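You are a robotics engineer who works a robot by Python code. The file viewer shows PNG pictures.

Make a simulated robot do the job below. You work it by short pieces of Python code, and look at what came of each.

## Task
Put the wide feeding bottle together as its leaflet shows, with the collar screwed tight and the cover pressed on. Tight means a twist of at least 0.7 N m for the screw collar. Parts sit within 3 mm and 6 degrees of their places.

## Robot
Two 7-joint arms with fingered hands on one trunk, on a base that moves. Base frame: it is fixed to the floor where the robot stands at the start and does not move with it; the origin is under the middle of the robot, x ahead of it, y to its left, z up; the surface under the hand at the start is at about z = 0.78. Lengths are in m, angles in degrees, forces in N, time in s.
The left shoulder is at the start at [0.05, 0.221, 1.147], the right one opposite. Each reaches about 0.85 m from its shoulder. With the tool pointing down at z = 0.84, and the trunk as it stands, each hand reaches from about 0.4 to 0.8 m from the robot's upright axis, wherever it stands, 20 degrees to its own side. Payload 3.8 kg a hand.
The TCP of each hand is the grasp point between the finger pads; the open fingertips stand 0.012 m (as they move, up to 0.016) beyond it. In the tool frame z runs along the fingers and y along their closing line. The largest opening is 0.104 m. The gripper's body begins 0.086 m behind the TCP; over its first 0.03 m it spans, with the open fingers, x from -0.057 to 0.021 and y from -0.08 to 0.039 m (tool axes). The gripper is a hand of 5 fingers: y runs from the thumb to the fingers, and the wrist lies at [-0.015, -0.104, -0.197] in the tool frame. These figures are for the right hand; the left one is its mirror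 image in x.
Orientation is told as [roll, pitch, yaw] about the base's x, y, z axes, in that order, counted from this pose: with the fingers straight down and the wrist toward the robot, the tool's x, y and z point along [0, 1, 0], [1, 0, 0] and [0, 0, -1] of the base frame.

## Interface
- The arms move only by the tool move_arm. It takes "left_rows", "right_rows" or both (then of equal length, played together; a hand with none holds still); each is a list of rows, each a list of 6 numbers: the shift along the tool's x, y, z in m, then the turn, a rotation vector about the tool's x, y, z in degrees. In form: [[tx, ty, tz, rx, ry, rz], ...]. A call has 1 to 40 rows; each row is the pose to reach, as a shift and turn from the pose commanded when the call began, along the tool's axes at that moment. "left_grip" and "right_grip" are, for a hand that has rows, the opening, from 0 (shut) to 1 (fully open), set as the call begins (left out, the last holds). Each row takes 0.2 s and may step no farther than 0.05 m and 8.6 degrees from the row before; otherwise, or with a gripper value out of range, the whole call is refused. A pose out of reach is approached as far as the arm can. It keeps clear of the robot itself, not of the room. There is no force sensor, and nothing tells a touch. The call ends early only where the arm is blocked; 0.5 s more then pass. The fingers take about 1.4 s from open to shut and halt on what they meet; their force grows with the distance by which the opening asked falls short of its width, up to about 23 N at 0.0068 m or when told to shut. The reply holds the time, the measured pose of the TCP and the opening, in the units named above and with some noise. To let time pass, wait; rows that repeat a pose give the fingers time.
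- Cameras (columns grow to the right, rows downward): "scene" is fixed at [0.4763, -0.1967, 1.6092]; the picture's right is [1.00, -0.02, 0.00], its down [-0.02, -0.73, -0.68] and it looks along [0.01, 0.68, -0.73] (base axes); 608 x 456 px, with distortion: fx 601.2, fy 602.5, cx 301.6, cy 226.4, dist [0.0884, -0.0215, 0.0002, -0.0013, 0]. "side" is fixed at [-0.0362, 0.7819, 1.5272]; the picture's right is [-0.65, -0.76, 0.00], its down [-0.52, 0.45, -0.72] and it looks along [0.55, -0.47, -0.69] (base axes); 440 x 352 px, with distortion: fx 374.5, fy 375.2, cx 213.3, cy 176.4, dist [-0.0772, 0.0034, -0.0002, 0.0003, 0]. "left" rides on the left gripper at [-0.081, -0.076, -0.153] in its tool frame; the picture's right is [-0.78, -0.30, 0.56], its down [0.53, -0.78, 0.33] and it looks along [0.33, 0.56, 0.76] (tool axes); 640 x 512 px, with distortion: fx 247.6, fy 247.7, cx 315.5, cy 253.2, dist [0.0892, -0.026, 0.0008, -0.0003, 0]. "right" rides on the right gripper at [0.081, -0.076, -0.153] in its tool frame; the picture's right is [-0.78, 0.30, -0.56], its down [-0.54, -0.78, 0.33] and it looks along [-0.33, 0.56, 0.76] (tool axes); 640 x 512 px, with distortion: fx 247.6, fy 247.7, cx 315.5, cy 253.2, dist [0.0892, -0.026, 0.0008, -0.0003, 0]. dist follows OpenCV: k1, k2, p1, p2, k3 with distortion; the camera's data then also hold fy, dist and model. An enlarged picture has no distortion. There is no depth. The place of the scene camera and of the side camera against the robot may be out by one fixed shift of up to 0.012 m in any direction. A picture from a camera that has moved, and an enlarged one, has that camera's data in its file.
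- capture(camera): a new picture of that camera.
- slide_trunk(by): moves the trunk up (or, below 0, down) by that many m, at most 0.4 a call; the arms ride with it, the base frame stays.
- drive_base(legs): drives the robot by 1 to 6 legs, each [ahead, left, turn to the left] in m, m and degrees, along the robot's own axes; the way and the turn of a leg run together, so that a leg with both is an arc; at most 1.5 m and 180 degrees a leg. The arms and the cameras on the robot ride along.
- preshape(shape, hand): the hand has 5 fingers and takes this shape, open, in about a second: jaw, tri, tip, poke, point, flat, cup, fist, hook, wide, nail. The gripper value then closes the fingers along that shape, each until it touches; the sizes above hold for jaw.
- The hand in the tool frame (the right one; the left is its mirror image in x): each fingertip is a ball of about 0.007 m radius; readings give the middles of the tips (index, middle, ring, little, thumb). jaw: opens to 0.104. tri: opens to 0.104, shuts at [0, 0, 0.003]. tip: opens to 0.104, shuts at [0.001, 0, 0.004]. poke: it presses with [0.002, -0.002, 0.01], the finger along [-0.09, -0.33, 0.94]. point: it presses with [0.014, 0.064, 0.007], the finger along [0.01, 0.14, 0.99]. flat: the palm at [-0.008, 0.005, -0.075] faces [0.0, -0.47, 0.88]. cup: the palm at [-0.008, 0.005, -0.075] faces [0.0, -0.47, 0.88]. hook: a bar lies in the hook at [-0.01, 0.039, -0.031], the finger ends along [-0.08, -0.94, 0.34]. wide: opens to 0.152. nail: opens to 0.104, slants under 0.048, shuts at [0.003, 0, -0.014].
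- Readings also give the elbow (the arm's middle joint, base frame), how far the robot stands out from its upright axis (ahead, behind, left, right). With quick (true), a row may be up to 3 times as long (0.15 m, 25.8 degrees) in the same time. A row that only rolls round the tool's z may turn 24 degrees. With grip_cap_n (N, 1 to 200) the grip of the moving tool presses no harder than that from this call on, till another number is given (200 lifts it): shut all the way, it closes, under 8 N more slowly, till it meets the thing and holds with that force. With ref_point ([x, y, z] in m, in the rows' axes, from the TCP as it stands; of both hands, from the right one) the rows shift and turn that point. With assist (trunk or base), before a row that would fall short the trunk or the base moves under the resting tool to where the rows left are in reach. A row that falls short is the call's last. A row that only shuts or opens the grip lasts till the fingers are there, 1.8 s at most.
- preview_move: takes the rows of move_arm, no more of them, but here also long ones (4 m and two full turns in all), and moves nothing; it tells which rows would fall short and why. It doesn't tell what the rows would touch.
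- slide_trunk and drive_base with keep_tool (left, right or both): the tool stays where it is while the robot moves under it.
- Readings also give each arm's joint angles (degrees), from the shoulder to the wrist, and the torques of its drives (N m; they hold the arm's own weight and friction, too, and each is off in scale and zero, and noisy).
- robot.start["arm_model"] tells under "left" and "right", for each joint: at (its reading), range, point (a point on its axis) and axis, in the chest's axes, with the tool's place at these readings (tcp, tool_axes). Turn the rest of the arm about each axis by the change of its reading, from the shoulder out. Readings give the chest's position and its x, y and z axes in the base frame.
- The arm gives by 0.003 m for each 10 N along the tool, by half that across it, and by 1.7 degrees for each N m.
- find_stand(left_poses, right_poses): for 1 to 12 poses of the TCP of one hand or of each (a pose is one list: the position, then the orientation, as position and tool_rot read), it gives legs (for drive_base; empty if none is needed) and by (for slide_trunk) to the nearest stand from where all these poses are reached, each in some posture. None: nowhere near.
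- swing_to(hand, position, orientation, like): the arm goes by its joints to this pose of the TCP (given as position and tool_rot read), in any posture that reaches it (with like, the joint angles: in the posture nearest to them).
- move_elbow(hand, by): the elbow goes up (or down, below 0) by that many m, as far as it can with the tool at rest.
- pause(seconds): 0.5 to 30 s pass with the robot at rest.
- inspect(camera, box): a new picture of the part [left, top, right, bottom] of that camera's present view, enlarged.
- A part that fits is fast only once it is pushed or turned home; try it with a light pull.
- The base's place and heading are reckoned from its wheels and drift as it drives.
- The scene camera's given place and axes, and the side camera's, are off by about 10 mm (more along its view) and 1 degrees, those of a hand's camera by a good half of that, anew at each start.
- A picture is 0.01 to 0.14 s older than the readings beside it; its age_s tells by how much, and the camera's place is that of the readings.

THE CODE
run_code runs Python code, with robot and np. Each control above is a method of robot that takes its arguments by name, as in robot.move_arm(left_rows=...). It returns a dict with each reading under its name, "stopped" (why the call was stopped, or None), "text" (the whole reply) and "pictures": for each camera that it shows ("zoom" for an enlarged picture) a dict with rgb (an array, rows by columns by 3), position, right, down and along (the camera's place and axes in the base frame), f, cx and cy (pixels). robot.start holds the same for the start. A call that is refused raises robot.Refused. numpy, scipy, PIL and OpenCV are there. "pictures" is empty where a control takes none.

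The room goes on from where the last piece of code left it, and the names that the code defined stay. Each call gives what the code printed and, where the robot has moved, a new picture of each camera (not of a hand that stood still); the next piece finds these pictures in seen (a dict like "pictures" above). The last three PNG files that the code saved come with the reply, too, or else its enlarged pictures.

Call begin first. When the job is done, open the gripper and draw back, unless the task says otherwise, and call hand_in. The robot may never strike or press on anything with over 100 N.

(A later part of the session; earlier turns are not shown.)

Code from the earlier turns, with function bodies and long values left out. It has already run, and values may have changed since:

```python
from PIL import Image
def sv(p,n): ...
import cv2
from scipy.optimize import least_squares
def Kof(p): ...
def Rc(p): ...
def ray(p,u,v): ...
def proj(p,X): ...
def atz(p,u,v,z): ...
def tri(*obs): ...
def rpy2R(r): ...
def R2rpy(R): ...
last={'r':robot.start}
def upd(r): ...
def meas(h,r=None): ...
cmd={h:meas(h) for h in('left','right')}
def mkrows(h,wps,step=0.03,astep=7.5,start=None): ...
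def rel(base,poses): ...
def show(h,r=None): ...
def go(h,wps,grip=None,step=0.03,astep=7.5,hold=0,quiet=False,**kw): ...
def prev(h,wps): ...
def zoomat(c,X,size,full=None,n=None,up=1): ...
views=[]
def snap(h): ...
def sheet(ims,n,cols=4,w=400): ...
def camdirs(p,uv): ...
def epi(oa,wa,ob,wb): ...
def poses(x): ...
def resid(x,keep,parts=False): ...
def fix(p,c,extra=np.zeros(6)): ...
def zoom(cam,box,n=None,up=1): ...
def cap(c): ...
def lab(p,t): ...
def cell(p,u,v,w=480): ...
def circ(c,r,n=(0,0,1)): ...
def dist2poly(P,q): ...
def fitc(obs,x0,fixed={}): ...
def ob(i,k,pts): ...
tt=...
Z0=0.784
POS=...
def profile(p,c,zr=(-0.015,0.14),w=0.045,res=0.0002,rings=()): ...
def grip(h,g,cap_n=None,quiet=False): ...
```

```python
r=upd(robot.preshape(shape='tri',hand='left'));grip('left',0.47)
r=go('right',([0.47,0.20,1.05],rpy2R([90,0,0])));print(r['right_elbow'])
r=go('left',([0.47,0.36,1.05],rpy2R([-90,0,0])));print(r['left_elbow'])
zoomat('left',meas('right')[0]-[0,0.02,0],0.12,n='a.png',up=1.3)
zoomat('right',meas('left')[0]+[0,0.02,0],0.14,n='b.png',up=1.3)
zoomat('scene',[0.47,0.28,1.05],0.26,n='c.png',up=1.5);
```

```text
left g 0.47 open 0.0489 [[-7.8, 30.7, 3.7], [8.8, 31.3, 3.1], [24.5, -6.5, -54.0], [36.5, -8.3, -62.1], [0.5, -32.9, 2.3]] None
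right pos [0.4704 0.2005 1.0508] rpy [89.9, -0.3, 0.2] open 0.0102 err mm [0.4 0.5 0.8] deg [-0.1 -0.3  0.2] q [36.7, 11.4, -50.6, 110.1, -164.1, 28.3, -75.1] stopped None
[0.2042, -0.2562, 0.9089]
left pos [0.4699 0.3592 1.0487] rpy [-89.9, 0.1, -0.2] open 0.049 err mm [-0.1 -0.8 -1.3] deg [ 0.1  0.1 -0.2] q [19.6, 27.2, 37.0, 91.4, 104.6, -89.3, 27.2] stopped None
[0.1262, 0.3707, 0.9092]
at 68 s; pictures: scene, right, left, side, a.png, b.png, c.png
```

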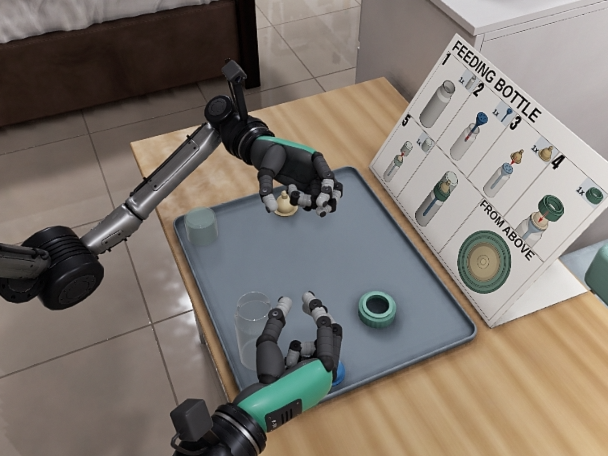

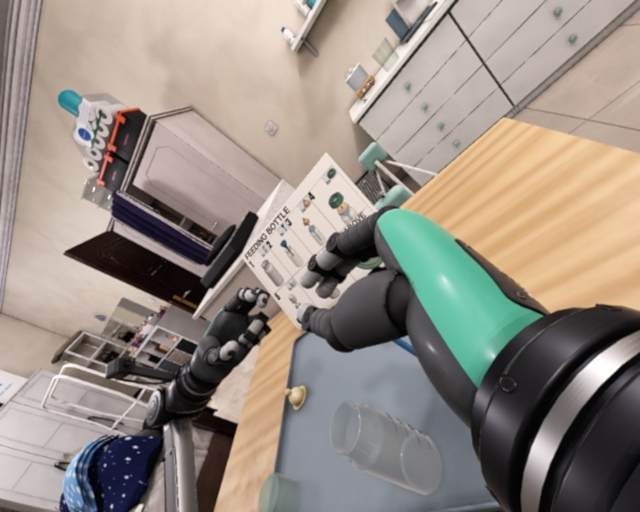

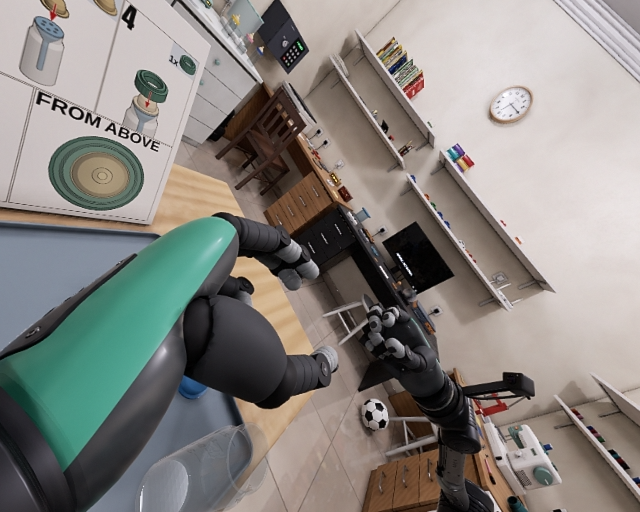

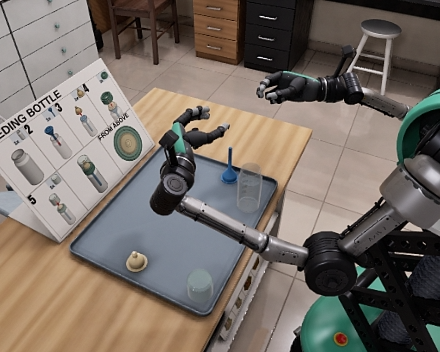

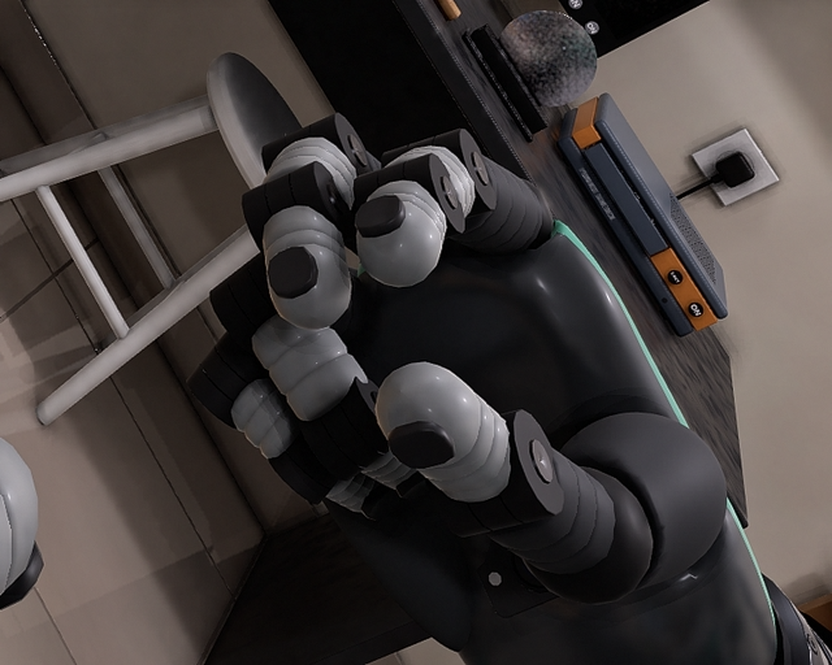

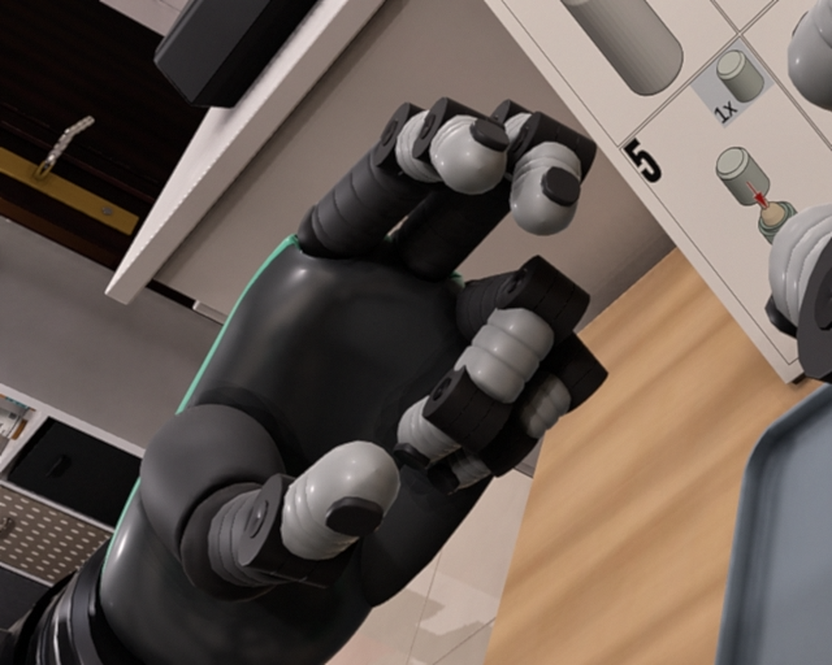

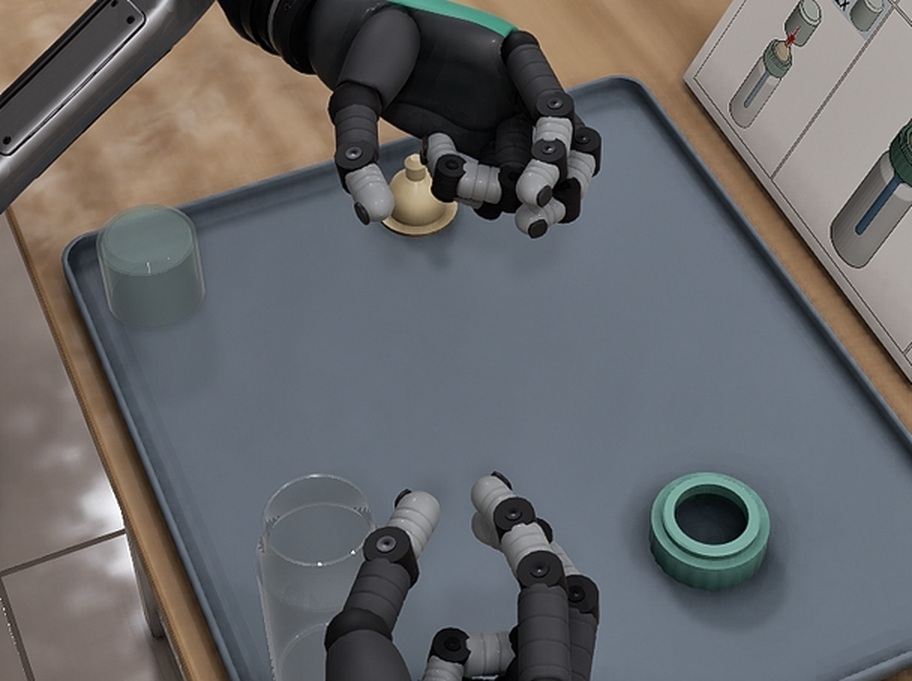

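```python
r=go('left',([0.45,0.50,1.08],rpy2R([-90,0,0])))
Rv=rpy2R([0,0,30])
pv=np.array([0.516,0.2665,0.857])-Rv@np.array([-0.0003,0.0015,0])
print(prev('right',[([0.49,0.22,1.05],rpy2R([45,0,15])),(pv+[0,0,0.15],Rv),(pv,Rv)]))
r=go('right',[([0.49,0.22,1.05],rpy2R([45,0,15])),(pv+[0,0,0.15],Rv),(pv+[0,0,0.06],Rv)],grip=0.3);print(r['right_elbow'])
def mark(p,pts,n=None,up=1.0,circles=()):
    im=cv2.resize(p['rgb'],None,fx=up,fy=up,interpolation=cv2.INTER_CUBIC)
    for X in pts:
        u,v=(proj(p,X)[0]+.5)*up-.5; cv2.drawMarker(im,(int(round(u)),int(round(v))),(255,0,0),cv2.MARKER_CROSS,10,1)
    for C in circles:
        P=(proj(p,C)+.5)*up-.5
        for q in P[::6]: cv2.circle(im,(int(round(q[0]*16)),int(round(q[1]*16))),12,(255,255,0),-1,cv2.LINE_AA,4)
    if n: Image.fromarray(im).save(n)
    return im
def tips(h,r=None):
    r=r or last['r']; p,R=meas(h,r); return p+np.array(r[h+'_fingertips'])@R.T
z=zoomat('right',[0.516,0.2665,0.89],0.12); mark(z,[[0.516,0.2665,0.894],*tips('right')],'a.png',1.3)
z=zoomat('left',[0.516,0.2665,0.89],0.14); mark(z,[[0.516,0.2665,0.894],*tips('right')],'b.png',1.3);
```

```text
left pos [0.4504 0.4997 1.0814] rpy [-90.2, 0.0, -0.1] open 0.049 err mm [ 0.4 -0.3  1.4] deg [-0.2  0.  -0.1] q [32.7, 45.9, 38.4, 59.5, 109.7, -103.3, 18.8] stopped None
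every row is in reach
right fingertips at the last pose, as now bent (base frame): [[0.521, 0.278, 0.853], [0.53, 0.263, 0.853], [0.52, 0.241, 0.912], [0.525, 0.23, 0.919], [0.503, 0.258, 0.854]]
right pos [0.5142 0.2659 0.9181] rpy [-0.1, 0.2, 29.9] open 0.0298 err mm [-0.4 -0.1  1.1] deg [-0.2  0.1 -0.1] q [93.5, -17.0, -92.2, 57.8, -121.5, 62.5, -127.2] stopped None
[0.3162, -0.1064, 1.1335]
at 73 s; pictures: scene, right, left, side, a.png, b.png
```

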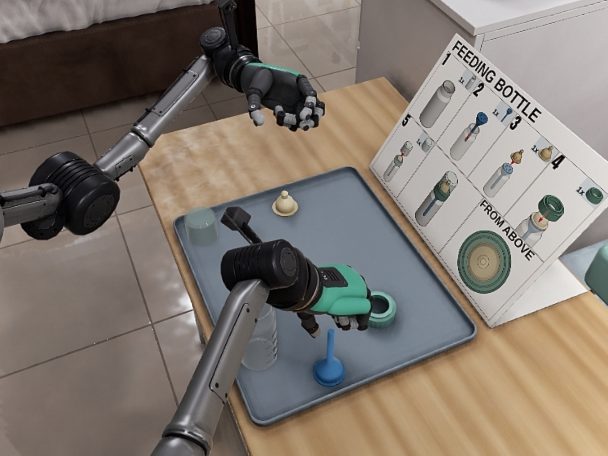

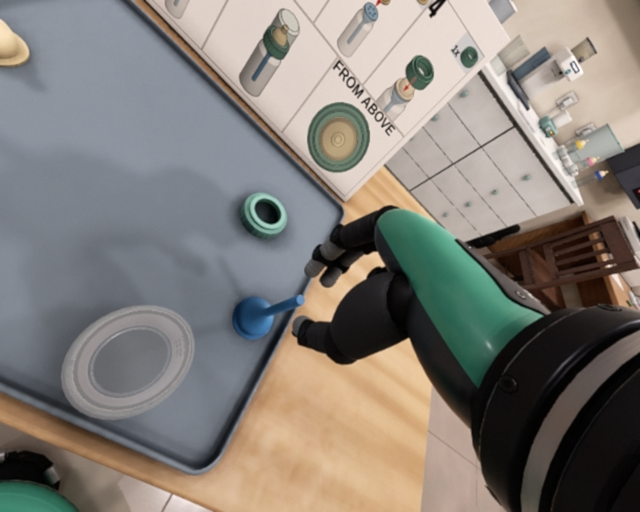

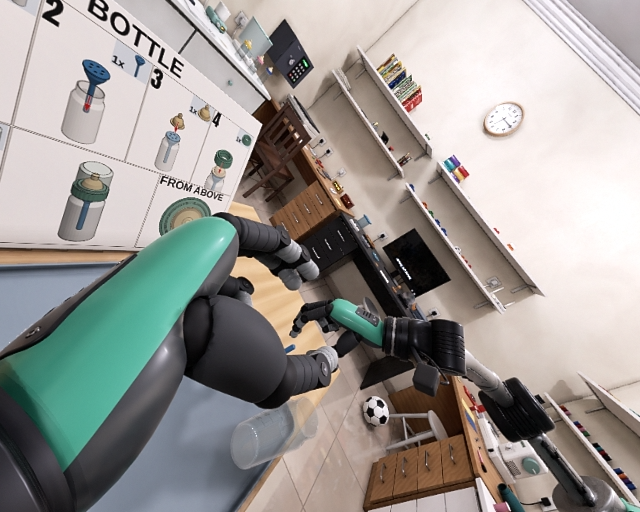

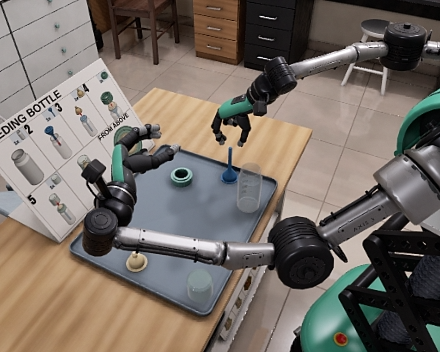

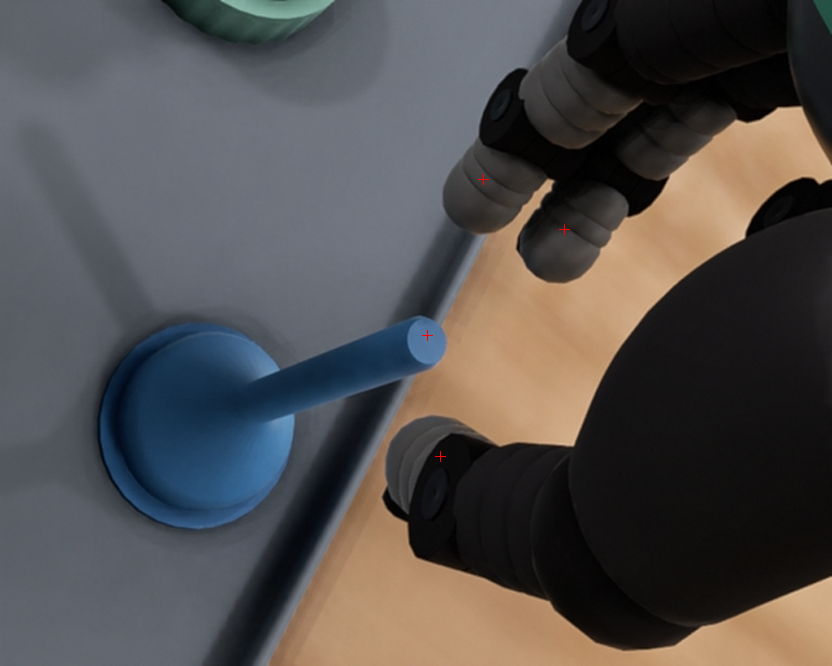

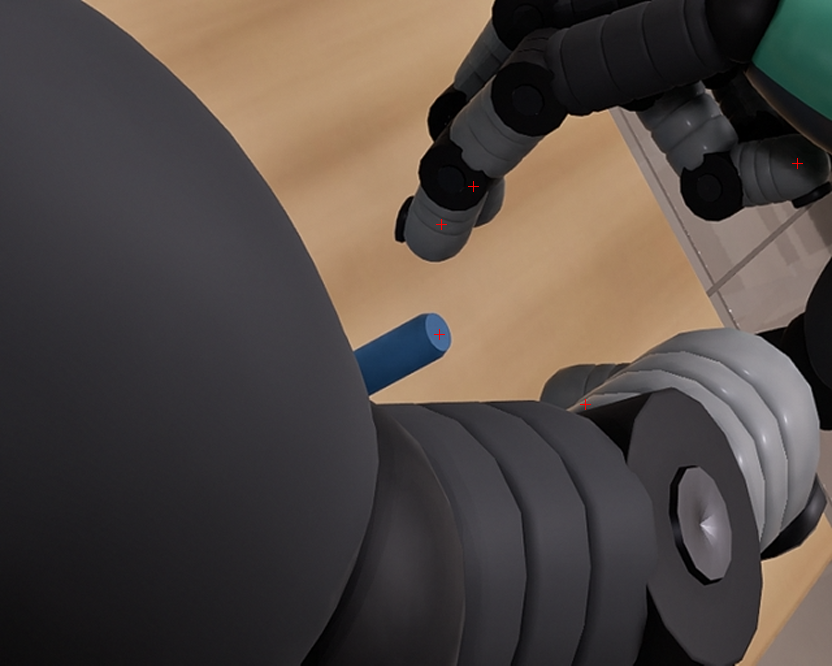

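```python
r=go('right',(pv,Rv),step=0.012)
z=zoomat('right',[0.516,0.2665,0.85],0.12); mark(z,[[0.516,0.2665,0.894],*tips('right')],'a.png',1.3)
grip('right',0.16)
r=grip('right',0,cap_n=12); show('right')
z=zoomat('right',[0.516,0.2665,0.85],0.12); mark(z,[[0.516,0.2665,0.894],*tips('right')],'b.png',1.3,[circ([0.516,0.2665,0.7857],0.0244)]);
```

```text
right pos [0.5147 0.2652 0.858 ] rpy [-0.1, 0.2, 30.0] open 0.0298 err mm [ 0.1 -0.8  1. ] deg [-0.2  0.1  0. ] q [85.7, -17.7, -93.0, 55.1, -128.6, 59.1, -126.9] stopped None
right g 0.16 open 0.0149 [[7.5, 12.0, 3.7], [-9.1, 13.0, 3.3], [-25.1, -7.0, -56.9], [-37.0, -7.6, -63.1], [-0.6, -10.9, 1.4]] None
right g 0 open 0.0 [[9.9, 7.8, 4.5], [-8.6, 5.1, 3.1], [-25.1, -7.0, -56.9], [-35.8, -7.7, -63.3], [-0.4, -6.6, 3.3]] None
right pos [0.5154 0.2642 0.8578] rpy [-0.1, 0.2, 30.0] open 0.0 err mm [ 0.8 -1.8  0.8] deg [-0.2  0.1  0. ] q [85.7, -17.8, -93.1, 54.9, -128.7, 59.0, -126.8] stopped None
at 77 s; pictures: scene, right, side, a.png, b.png
```

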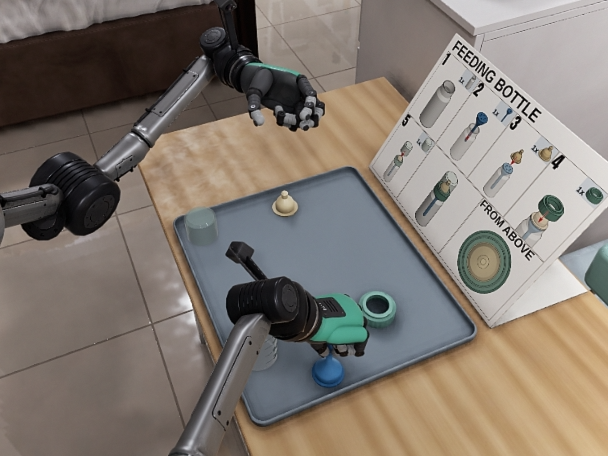

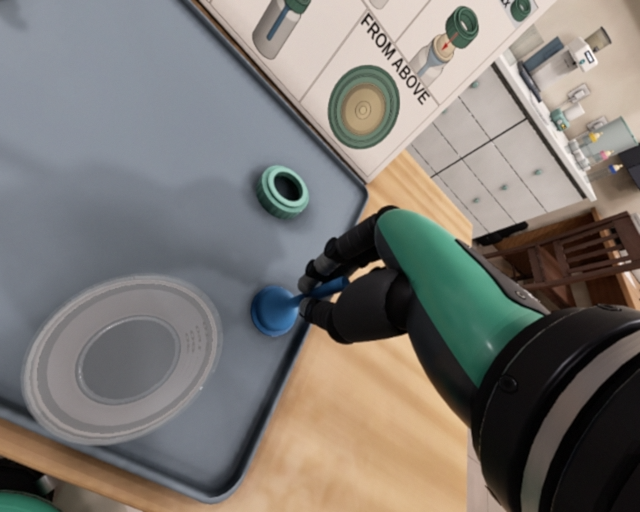

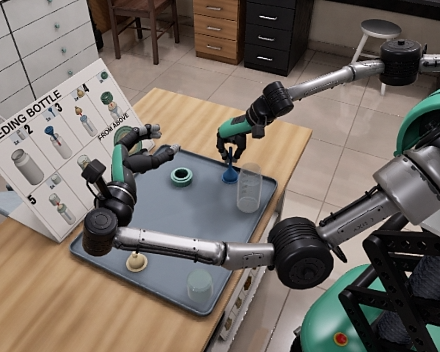

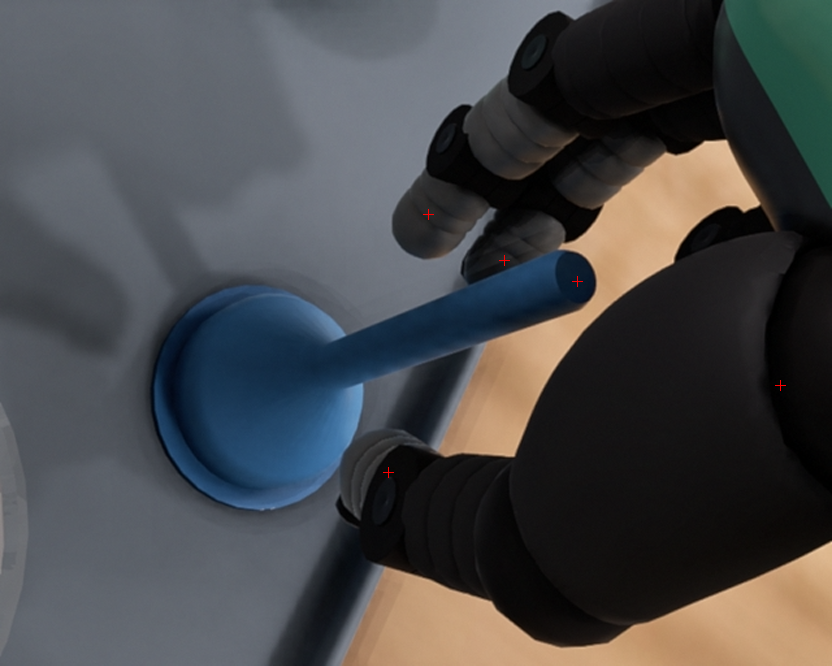

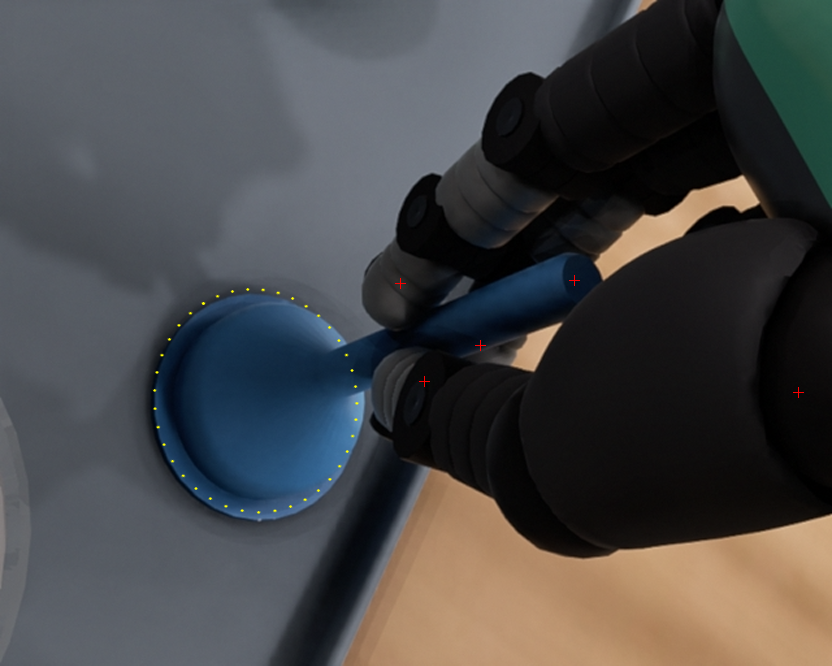

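```python
r=go('right',(pv+[0,0,0.03],Rv),step=0.008)
print(r['right_fingertips'])
z=zoomat('right',[0.516,0.2665,0.88],0.12); mark(z,[[0.516,0.2665,0.924],*tips('right')],'b.png',1.3,[circ([0.516,0.2665,0.8157],0.0244)]);
zoomat('scene',[0.516,0.2665,0.86],0.16,n='a.png');
```

```text
right pos [0.5151 0.2636 0.8879] rpy [-0.2, 0.2, 30.0] open 0.0 err mm [ 0.5 -2.4  0.9] deg [-0.3  0.1  0. ] q [88.6, -17.1, -91.2, 56.9, -126.7, 61.7, -127.4] stopped None
[[0.0087, 0.007, 0.0047], [-0.0091, 0.0037, 0.0014], [-0.0242, -0.0056, -0.0648], [-0.0367, -0.0067, -0.0702], [0.0002, -0.0039, 0.0025]]
at 79 s; pictures: scene, right, side, b.png, a.png
```

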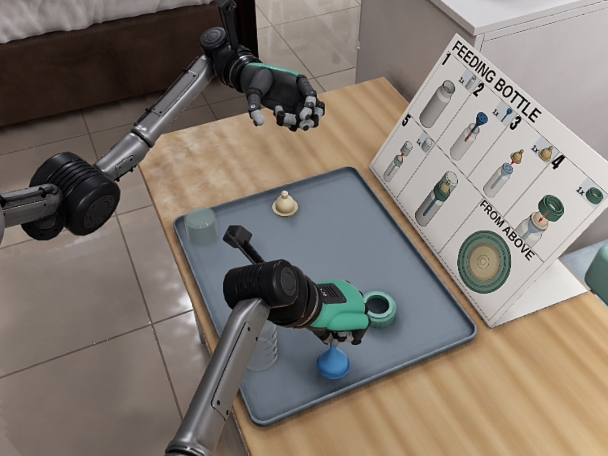

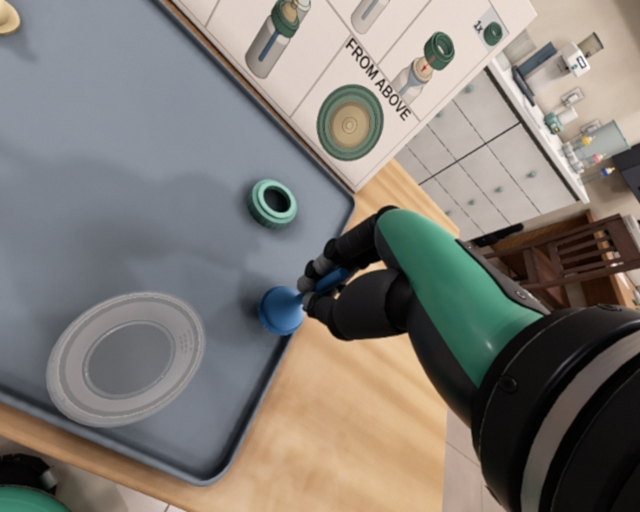

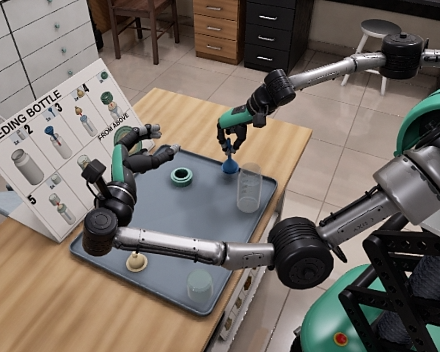

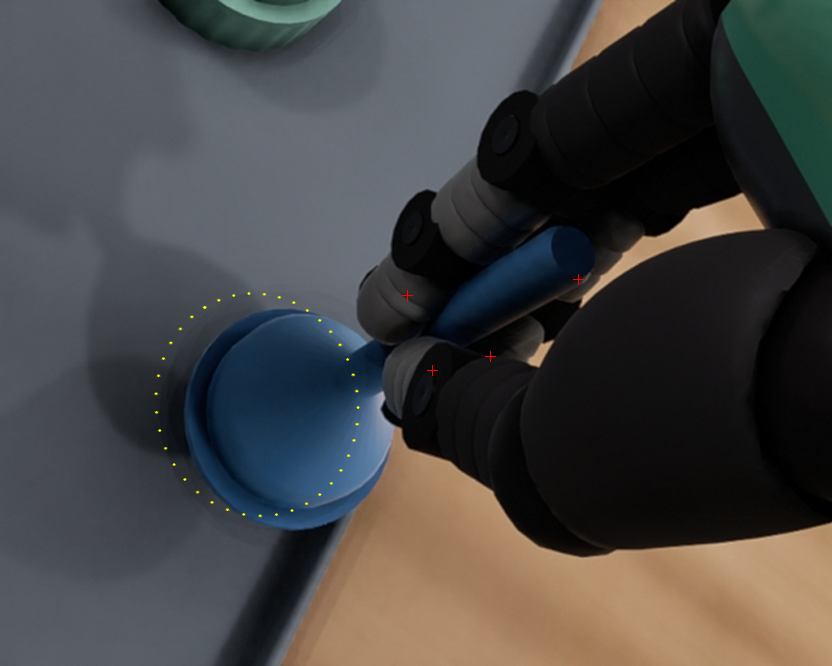

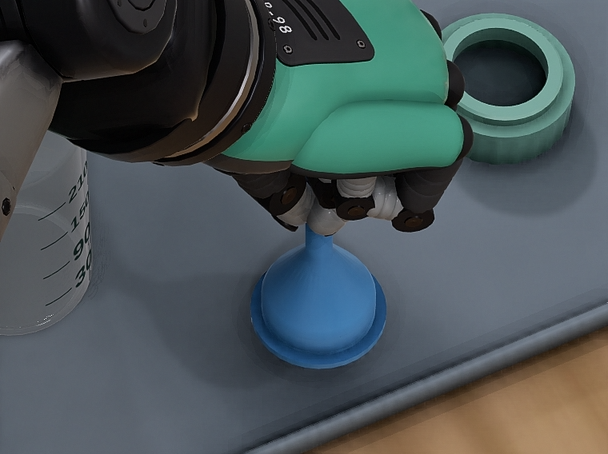

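```python
r=upd(robot.pause(seconds=3)); print(r['right_fingertips'])
z=zoomat('right',[0.516,0.2665,0.88],0.12); mark(z,[[0.516,0.2665,0.924],*tips('right')],'b.png',1.3,[circ([0.516,0.2665,0.8157],0.0244)]);
r=go('left',([0.47,0.55,1.08],rpy2R([-50,0,0])))
z=zoomat('left',[0.516,0.2665,0.88],0.14); mark(z,[],'a.png',1.3)
z=zoomat('side',[0.516,0.2665,0.88],0.14); mark(z,[],'c.png',1.5);
```

```text
[[0.0087, 0.007, 0.0047], [-0.0091, 0.0037, 0.0014], [-0.0242, -0.0056, -0.0648], [-0.0367, -0.0067, -0.0702], [0.0002, -0.0039, 0.0025]]
left pos [0.4704 0.551  1.0799] rpy [-49.9, -0.1, 0.0] open 0.049 err mm [ 0.4  1.  -0.1] deg [ 0.1 -0.1  0. ] q [51.1, 61.6, 14.9, 51.6, 91.4, -103.5, -4.9] stopped None
at 83 s; pictures: scene, left, side, b.png, a.png, c.png
```

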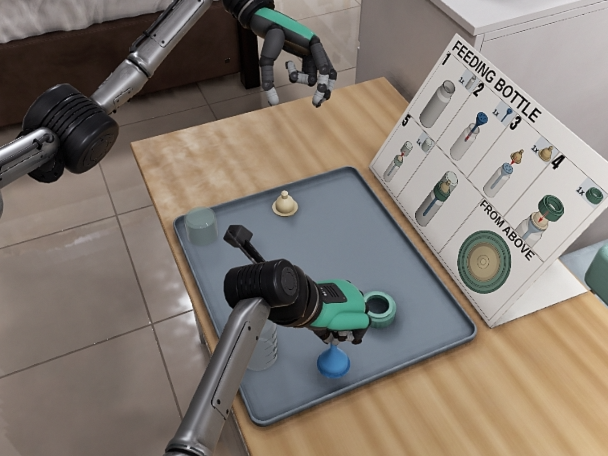

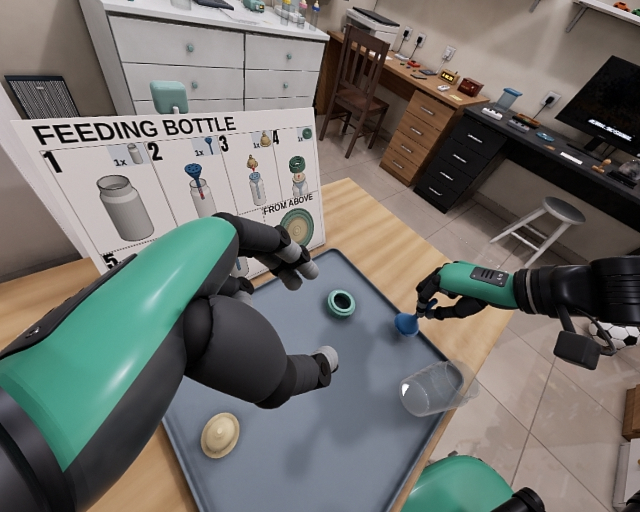

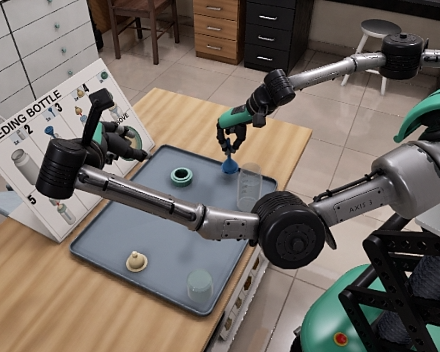

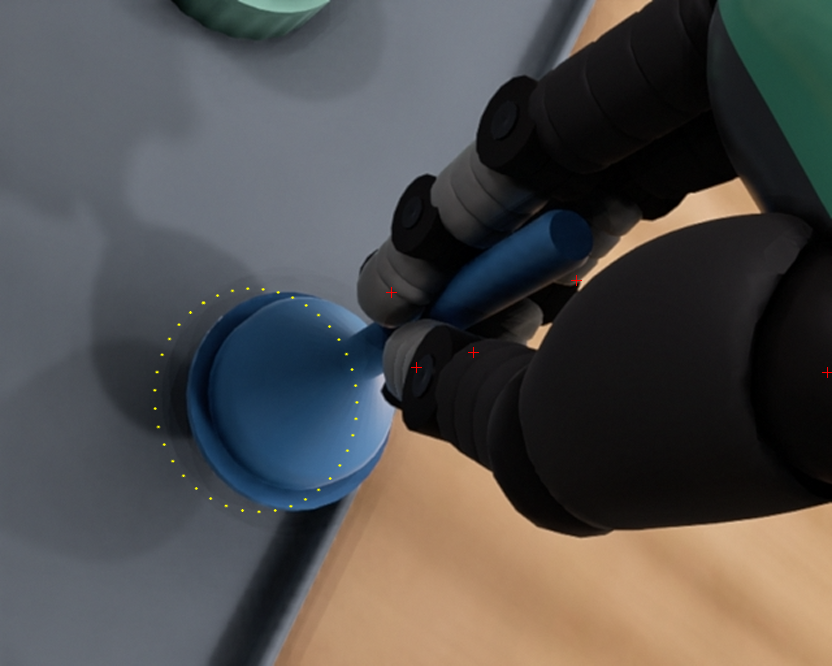

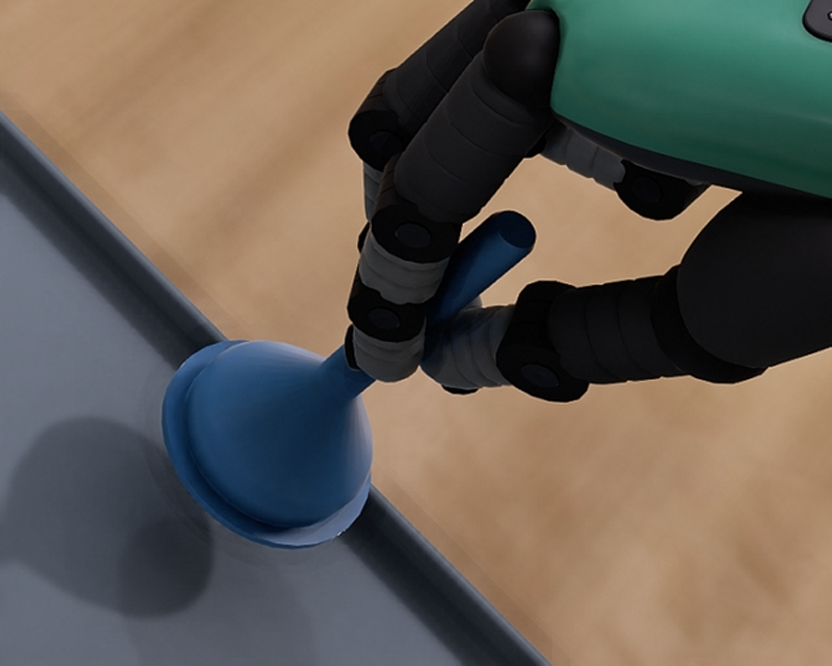

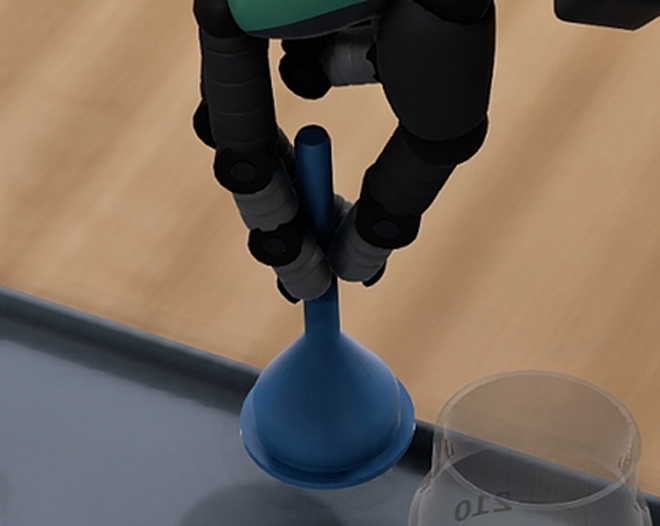

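```python
def toolzoom(h,off,size,n=None,up=1.0,cam=None):
    p,R=meas(h); return zoomat(cam or h,p+R@np.array(off),size,n=n,up=up)
a=toolzoom('right',[0,0,0.02],0.12)
r=go('right',([0.516,0.25,0.91],rpy2R([45,0,15])),astep=4);print(r['right_elbow'],r['right_fingertips'])
b=toolzoom('right',[0,0,0.02],0.12)
sheet([a['rgb'],b['rgb']],'a.png',2,640)
```

```text
right pos [0.5156 0.2493 0.9087] rpy [44.7, 0.0, 14.8] open 0.0 err mm [-0.4 -0.7 -1.3] deg [-0.3 -0.1 -0.2] q [74.9, 6.4, -81.3, 79.5, -131.2, 37.9, -99.4] stopped None
[0.3196, -0.2251, 1.0413] [[0.0087, 0.007, 0.0047], [-0.0091, 0.0037, 0.0014], [-0.0242, -0.0056, -0.0648], [-0.0367, -0.0067, -0.0702], [-0.0006, -0.0032, 0.0015]]
at 86 s; pictures: scene, right, side, a.png
```

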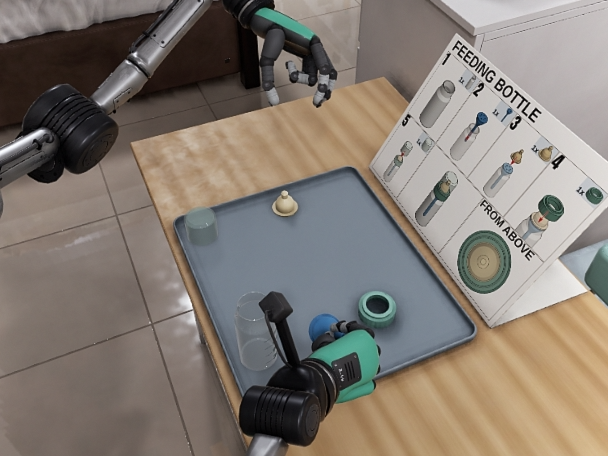

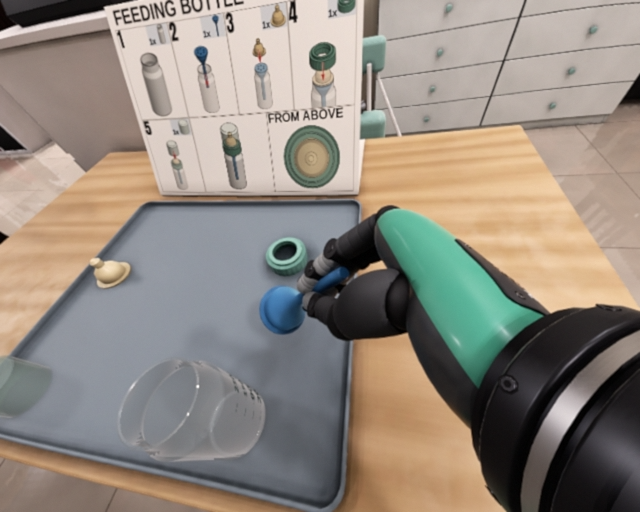

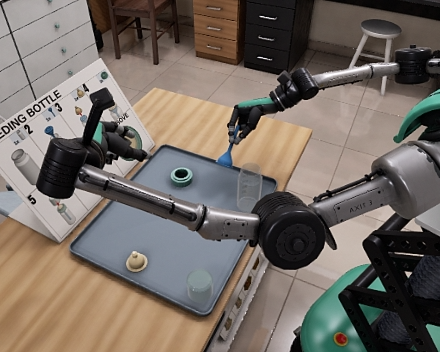

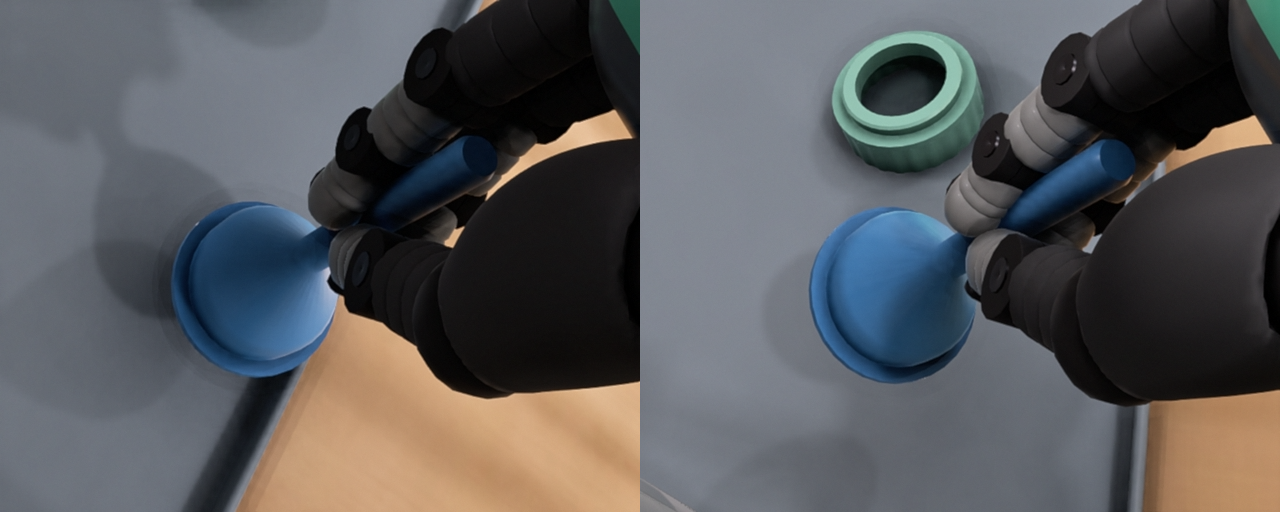

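```python
print(prev('right',([0.52,0.25,0.99],rpy2R([92,0,0]))))
r=go('right',([0.52,0.25,0.99],rpy2R([92,0,0])),astep=4);print(r['right_elbow'],r['right_fingertips'])
r=go('left',([0.52,0.40,0.99],rpy2R([-85,0,0])),grip=0.68);print(r['left_elbow'])
Xv=[0.52,0.30,0.99]
zs={c:zoomat(c,Xv,0.13) for c in('right','left','scene','side')}
sheet([zs[c]['rgb'] for c in zs],'a.png',2,800)
```

```text
every row is in reach
right fingertips at the last pose, as now bent (base frame): [[0.527, 0.254, 1.0], [0.523, 0.251, 0.982], [0.515, 0.185, 0.963], [0.514, 0.18, 0.951], [0.517, 0.251, 0.991]]
right pos [0.5197 0.2492 0.9901] rpy [91.9, 0.0, -0.1] open 0.0 err mm [-0.3 -0.8  0.1] deg [-0.1  0.  -0.1] q [39.4, 1.4, -52.7, 86.2, -161.9, 12.8, -80.8] stopped None
[0.2207, -0.2033, 0.9112] [[0.0095, 0.0063, 0.0037], [-0.0088, 0.0019, 0.0017], [-0.0248, -0.0036, -0.0658], [-0.0367, -0.0067, -0.0702], [-0.0006, -0.0032, 0.0015]]
left pos [0.5209 0.3989 0.9903] rpy [-85.2, -0.2, 0.1] open 0.0684 err mm [ 0.9 -1.1  0.3] deg [-0.2 -0.2  0.1] q [29.0, 34.0, 28.3, 67.4, 103.3, -90.0, 9.9] stopped None
[0.1573, 0.3958, 0.9446]
at 91 s; pictures: scene, right, left, side, a.png
```

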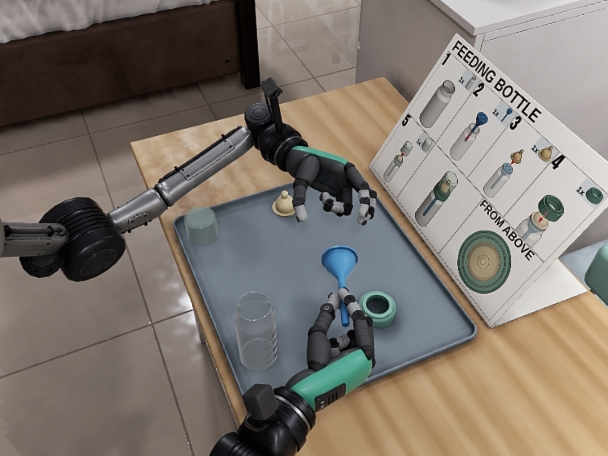

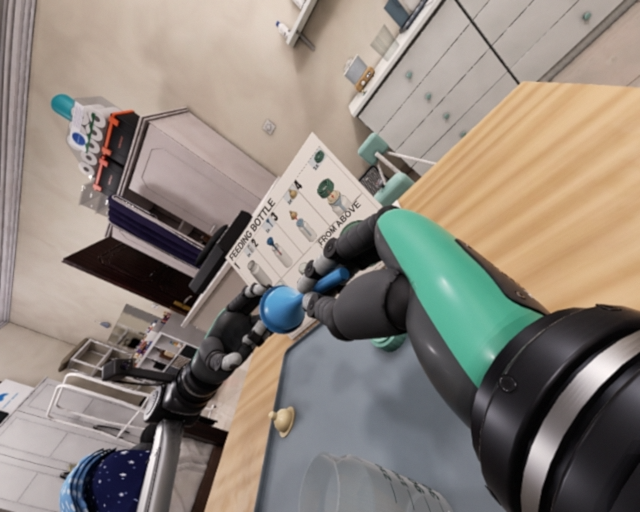

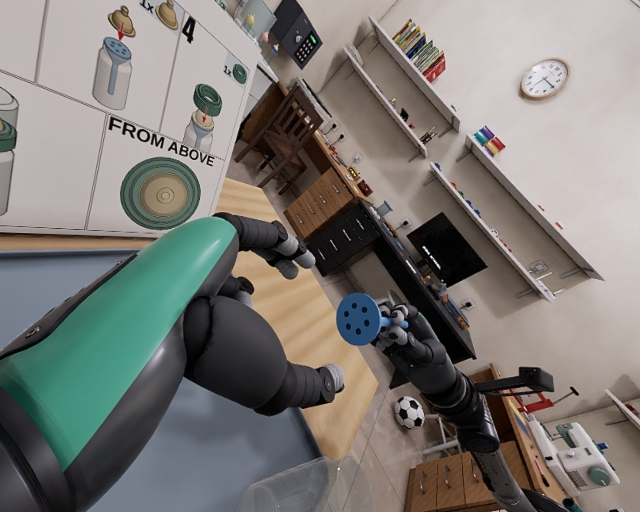

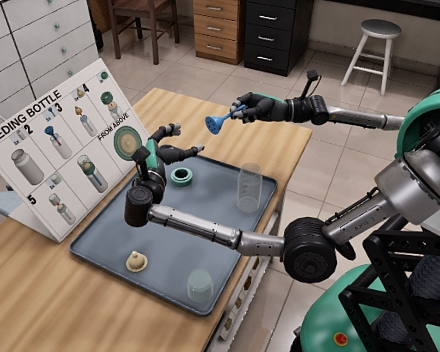

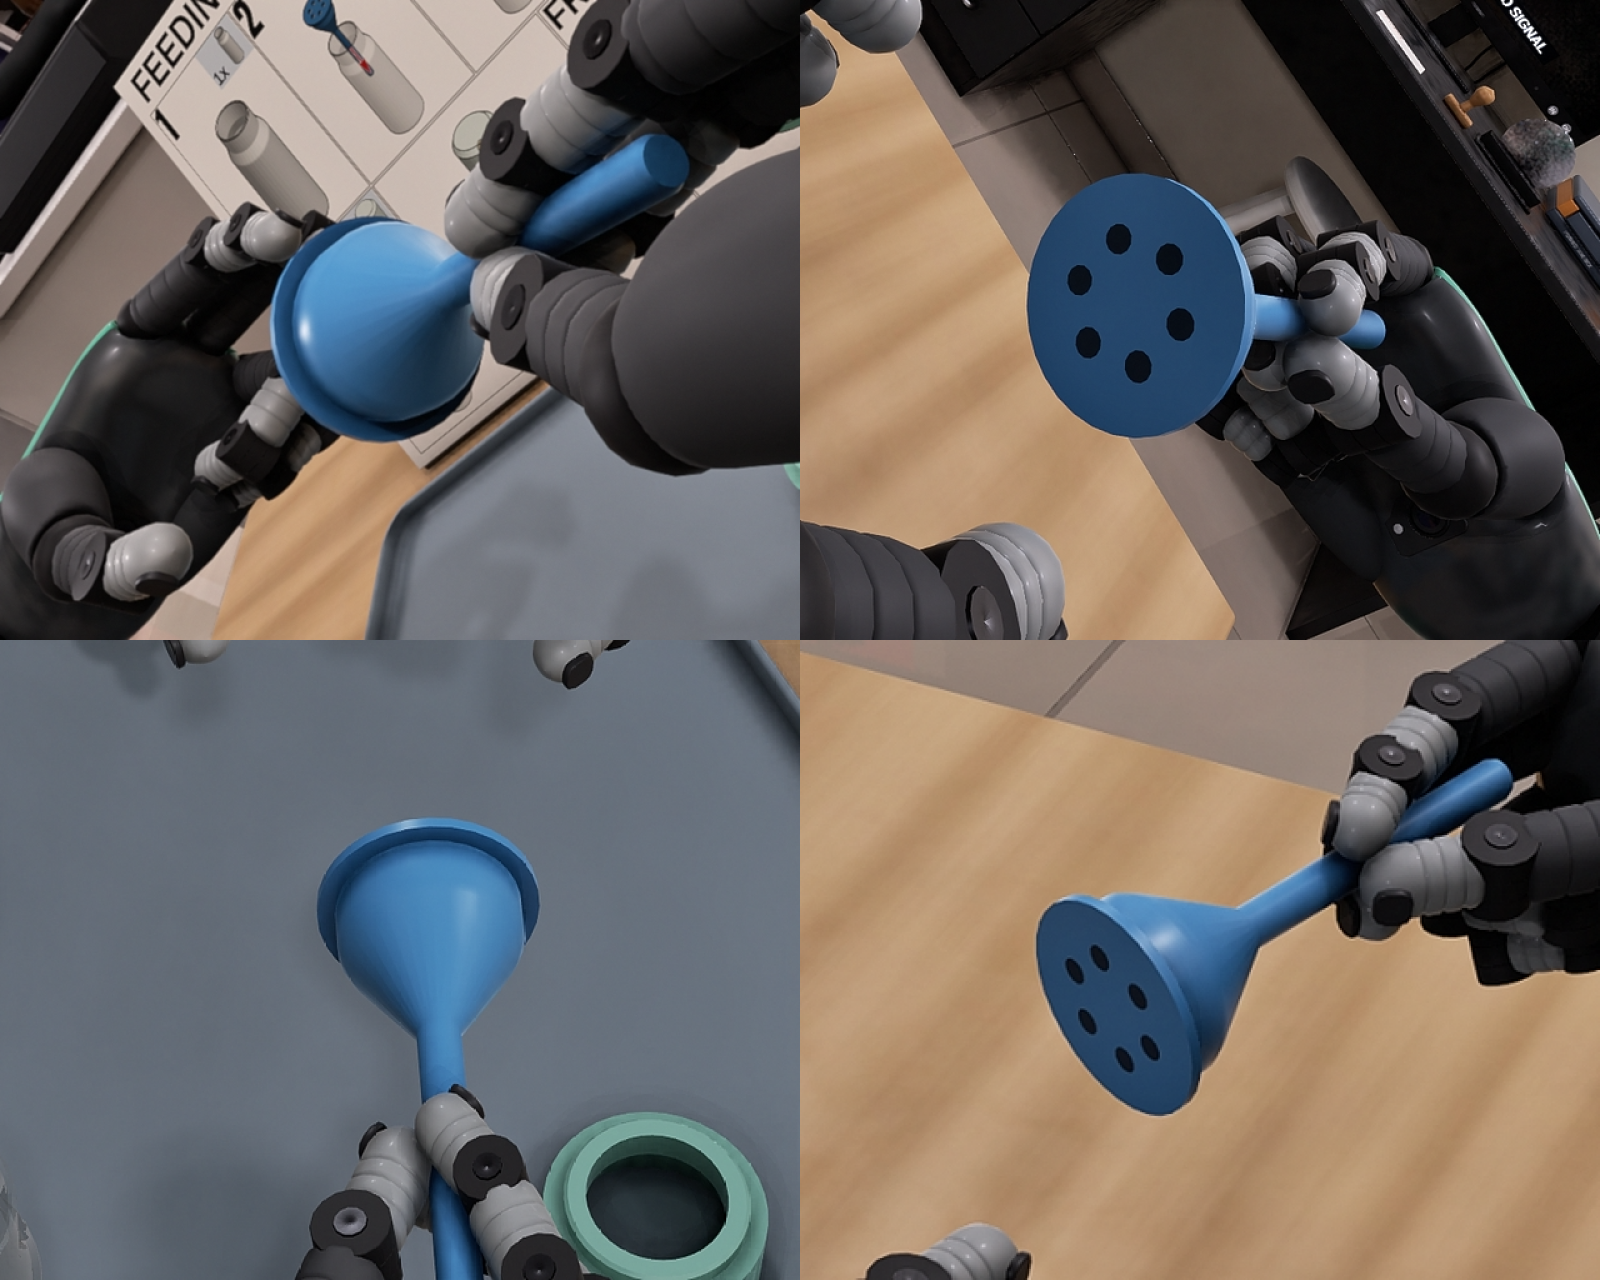

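```python
def cc(c,pts,w=800): return [cell(zs[c],*q,w=w) for q in pts]
hl=np.mean(cc('left',[(1118,238),(1169,259),(1180,324),(1138,367),(1088,342),(1079,280)]),0)
hs=np.mean(cc('side',[(1099,957),(1137,996),(1150,1047),(1124,1060),(1087,1021),(1074,970)]),0)
F,e=tri((zs['left'],*hl),(zs['side'],*hs)); print(F,e)
T,e=tri((zs['right'],*cc('right',[(665,161)])[0]),(zs['side'],*cc('side',[(1502,775)])[0]));print(T,e,np.linalg.norm(F-T))
def fitc2(obs,c0,n0,r,extra=None):
    n0=np.array(n0,float)/np.linalg.norm(n0); a=np.cross(n0,[1,0,0]);a/=np.linalg.norm(a);b=np.cross(n0,a)
    def un(y): n=n0+y[3]*a+y[4]*b; return y[:3],n/np.linalg.norm(n)
    def f(y):
        c,n=un(y); out=[]
        for p,pts,h,rr in obs:
            s=np.linalg.norm(c-p['position'])/p['f']*1000
            if rr==0:
                out+=list((proj(p,c+n*h)[0]-np.array(pts[0]))*s)
            else:
                P=proj(p,circ(c+n*h,rr,n)); out+=[dist2poly(P,np.array(q,float))*s for q in pts]
        return out
    s=least_squares(f,np.r_[c0,0,0],x_scale=[.001]*3+[.02]*2,loss='soft_l1',f_scale=0.5)
    return (*un(s.x),np.round(s.fun,1))
c,n,e=fitc2([(zs['left'],cc('left',[(1135,173),(1027,305),(1137,437),(1246,305),(1060,212),(1060,400)]),0,0.0245),(zs['left'],[hl],0,0),(zs['side'],[hs],0,0),
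 (zs['right'],cc('right',[(665,161)]),0.110,0),(zs['right'],cc('right',[(271,330),(385,442),(300,407),(305,247)]),0.001,0.0245),(zs['scene'],cc('scene',[(317,905),(539,900),(430,818)]),0.0,0.0245)],F,T-F,0)
print(c,n,e)
Fv,nv=c,n
```

```text
[0.5252 0.3215 0.9864] [0.0003, 0.0003]
[0.5265 0.2106 0.9943] [0.0001, 0.0001] 0.11117810961489498
[0.5257 0.3204 0.9858] [ 0.0088 -0.997   0.0764] [-0.3  0.2  0.3  0.3 -0.4  0.4  0.1 -0.4  0.6  0.2  0.   0.1 -0.4  0.8 -0.5  0.   0.7 -0.8  0.5]
at 91 s; pictures: none, as the robot has not moved
```

```python
def frame(z,yhint):
    z=np.array(z,float)/np.linalg.norm(z); y=np.array(yhint,float); y-=z*(y@z); y/=np.linalg.norm(y); return np.c_[np.cross(y,z),y,z]
Rl=frame(nv,[1,0,0]); print(R2rpy(Rl))
pl=Fv-Rl@np.array([0.0003,0,0.002])
r=go('left',[(pl-nv*0.03,Rl),(pl,Rl)],step=0.012,grip=0.62)
def settle(h,n=2,tol=0.0006):
    tp,tR=cmd[h]
    for i in range(n):
        p,R=meas(h)
        if np.linalg.norm(tp-p)<tol: break
        go(h,(cmd[h][0]+(tp-p)*0.8,cmd[h][1]),quiet=True)
    print('settled err mm',np.round((meas(h)[0]-tp)*1000,1))
zs={c:zoomat(c,Fv,0.11) for c in('right','left','scene','side')}
sheet([mark(zs[c],tips('left')[[0,1,4]],circles=[circ(Fv,0.0245,nv)]) for c in zs],'a.png',2,800)
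```

```text
[-94.3795   0.0383   0.5005]
left pos [0.5253 0.321  0.9872] rpy [-94.3, 0.0, 0.7] open 0.0632 err mm [-0.4 -1.4  1.2] deg [ 0.1 -0.   0.2] q [22.6, 22.3, 28.0, 80.5, 103.7, -82.1, 16.5] stopped None
at 93 s; pictures: scene, left, side, a.png
```

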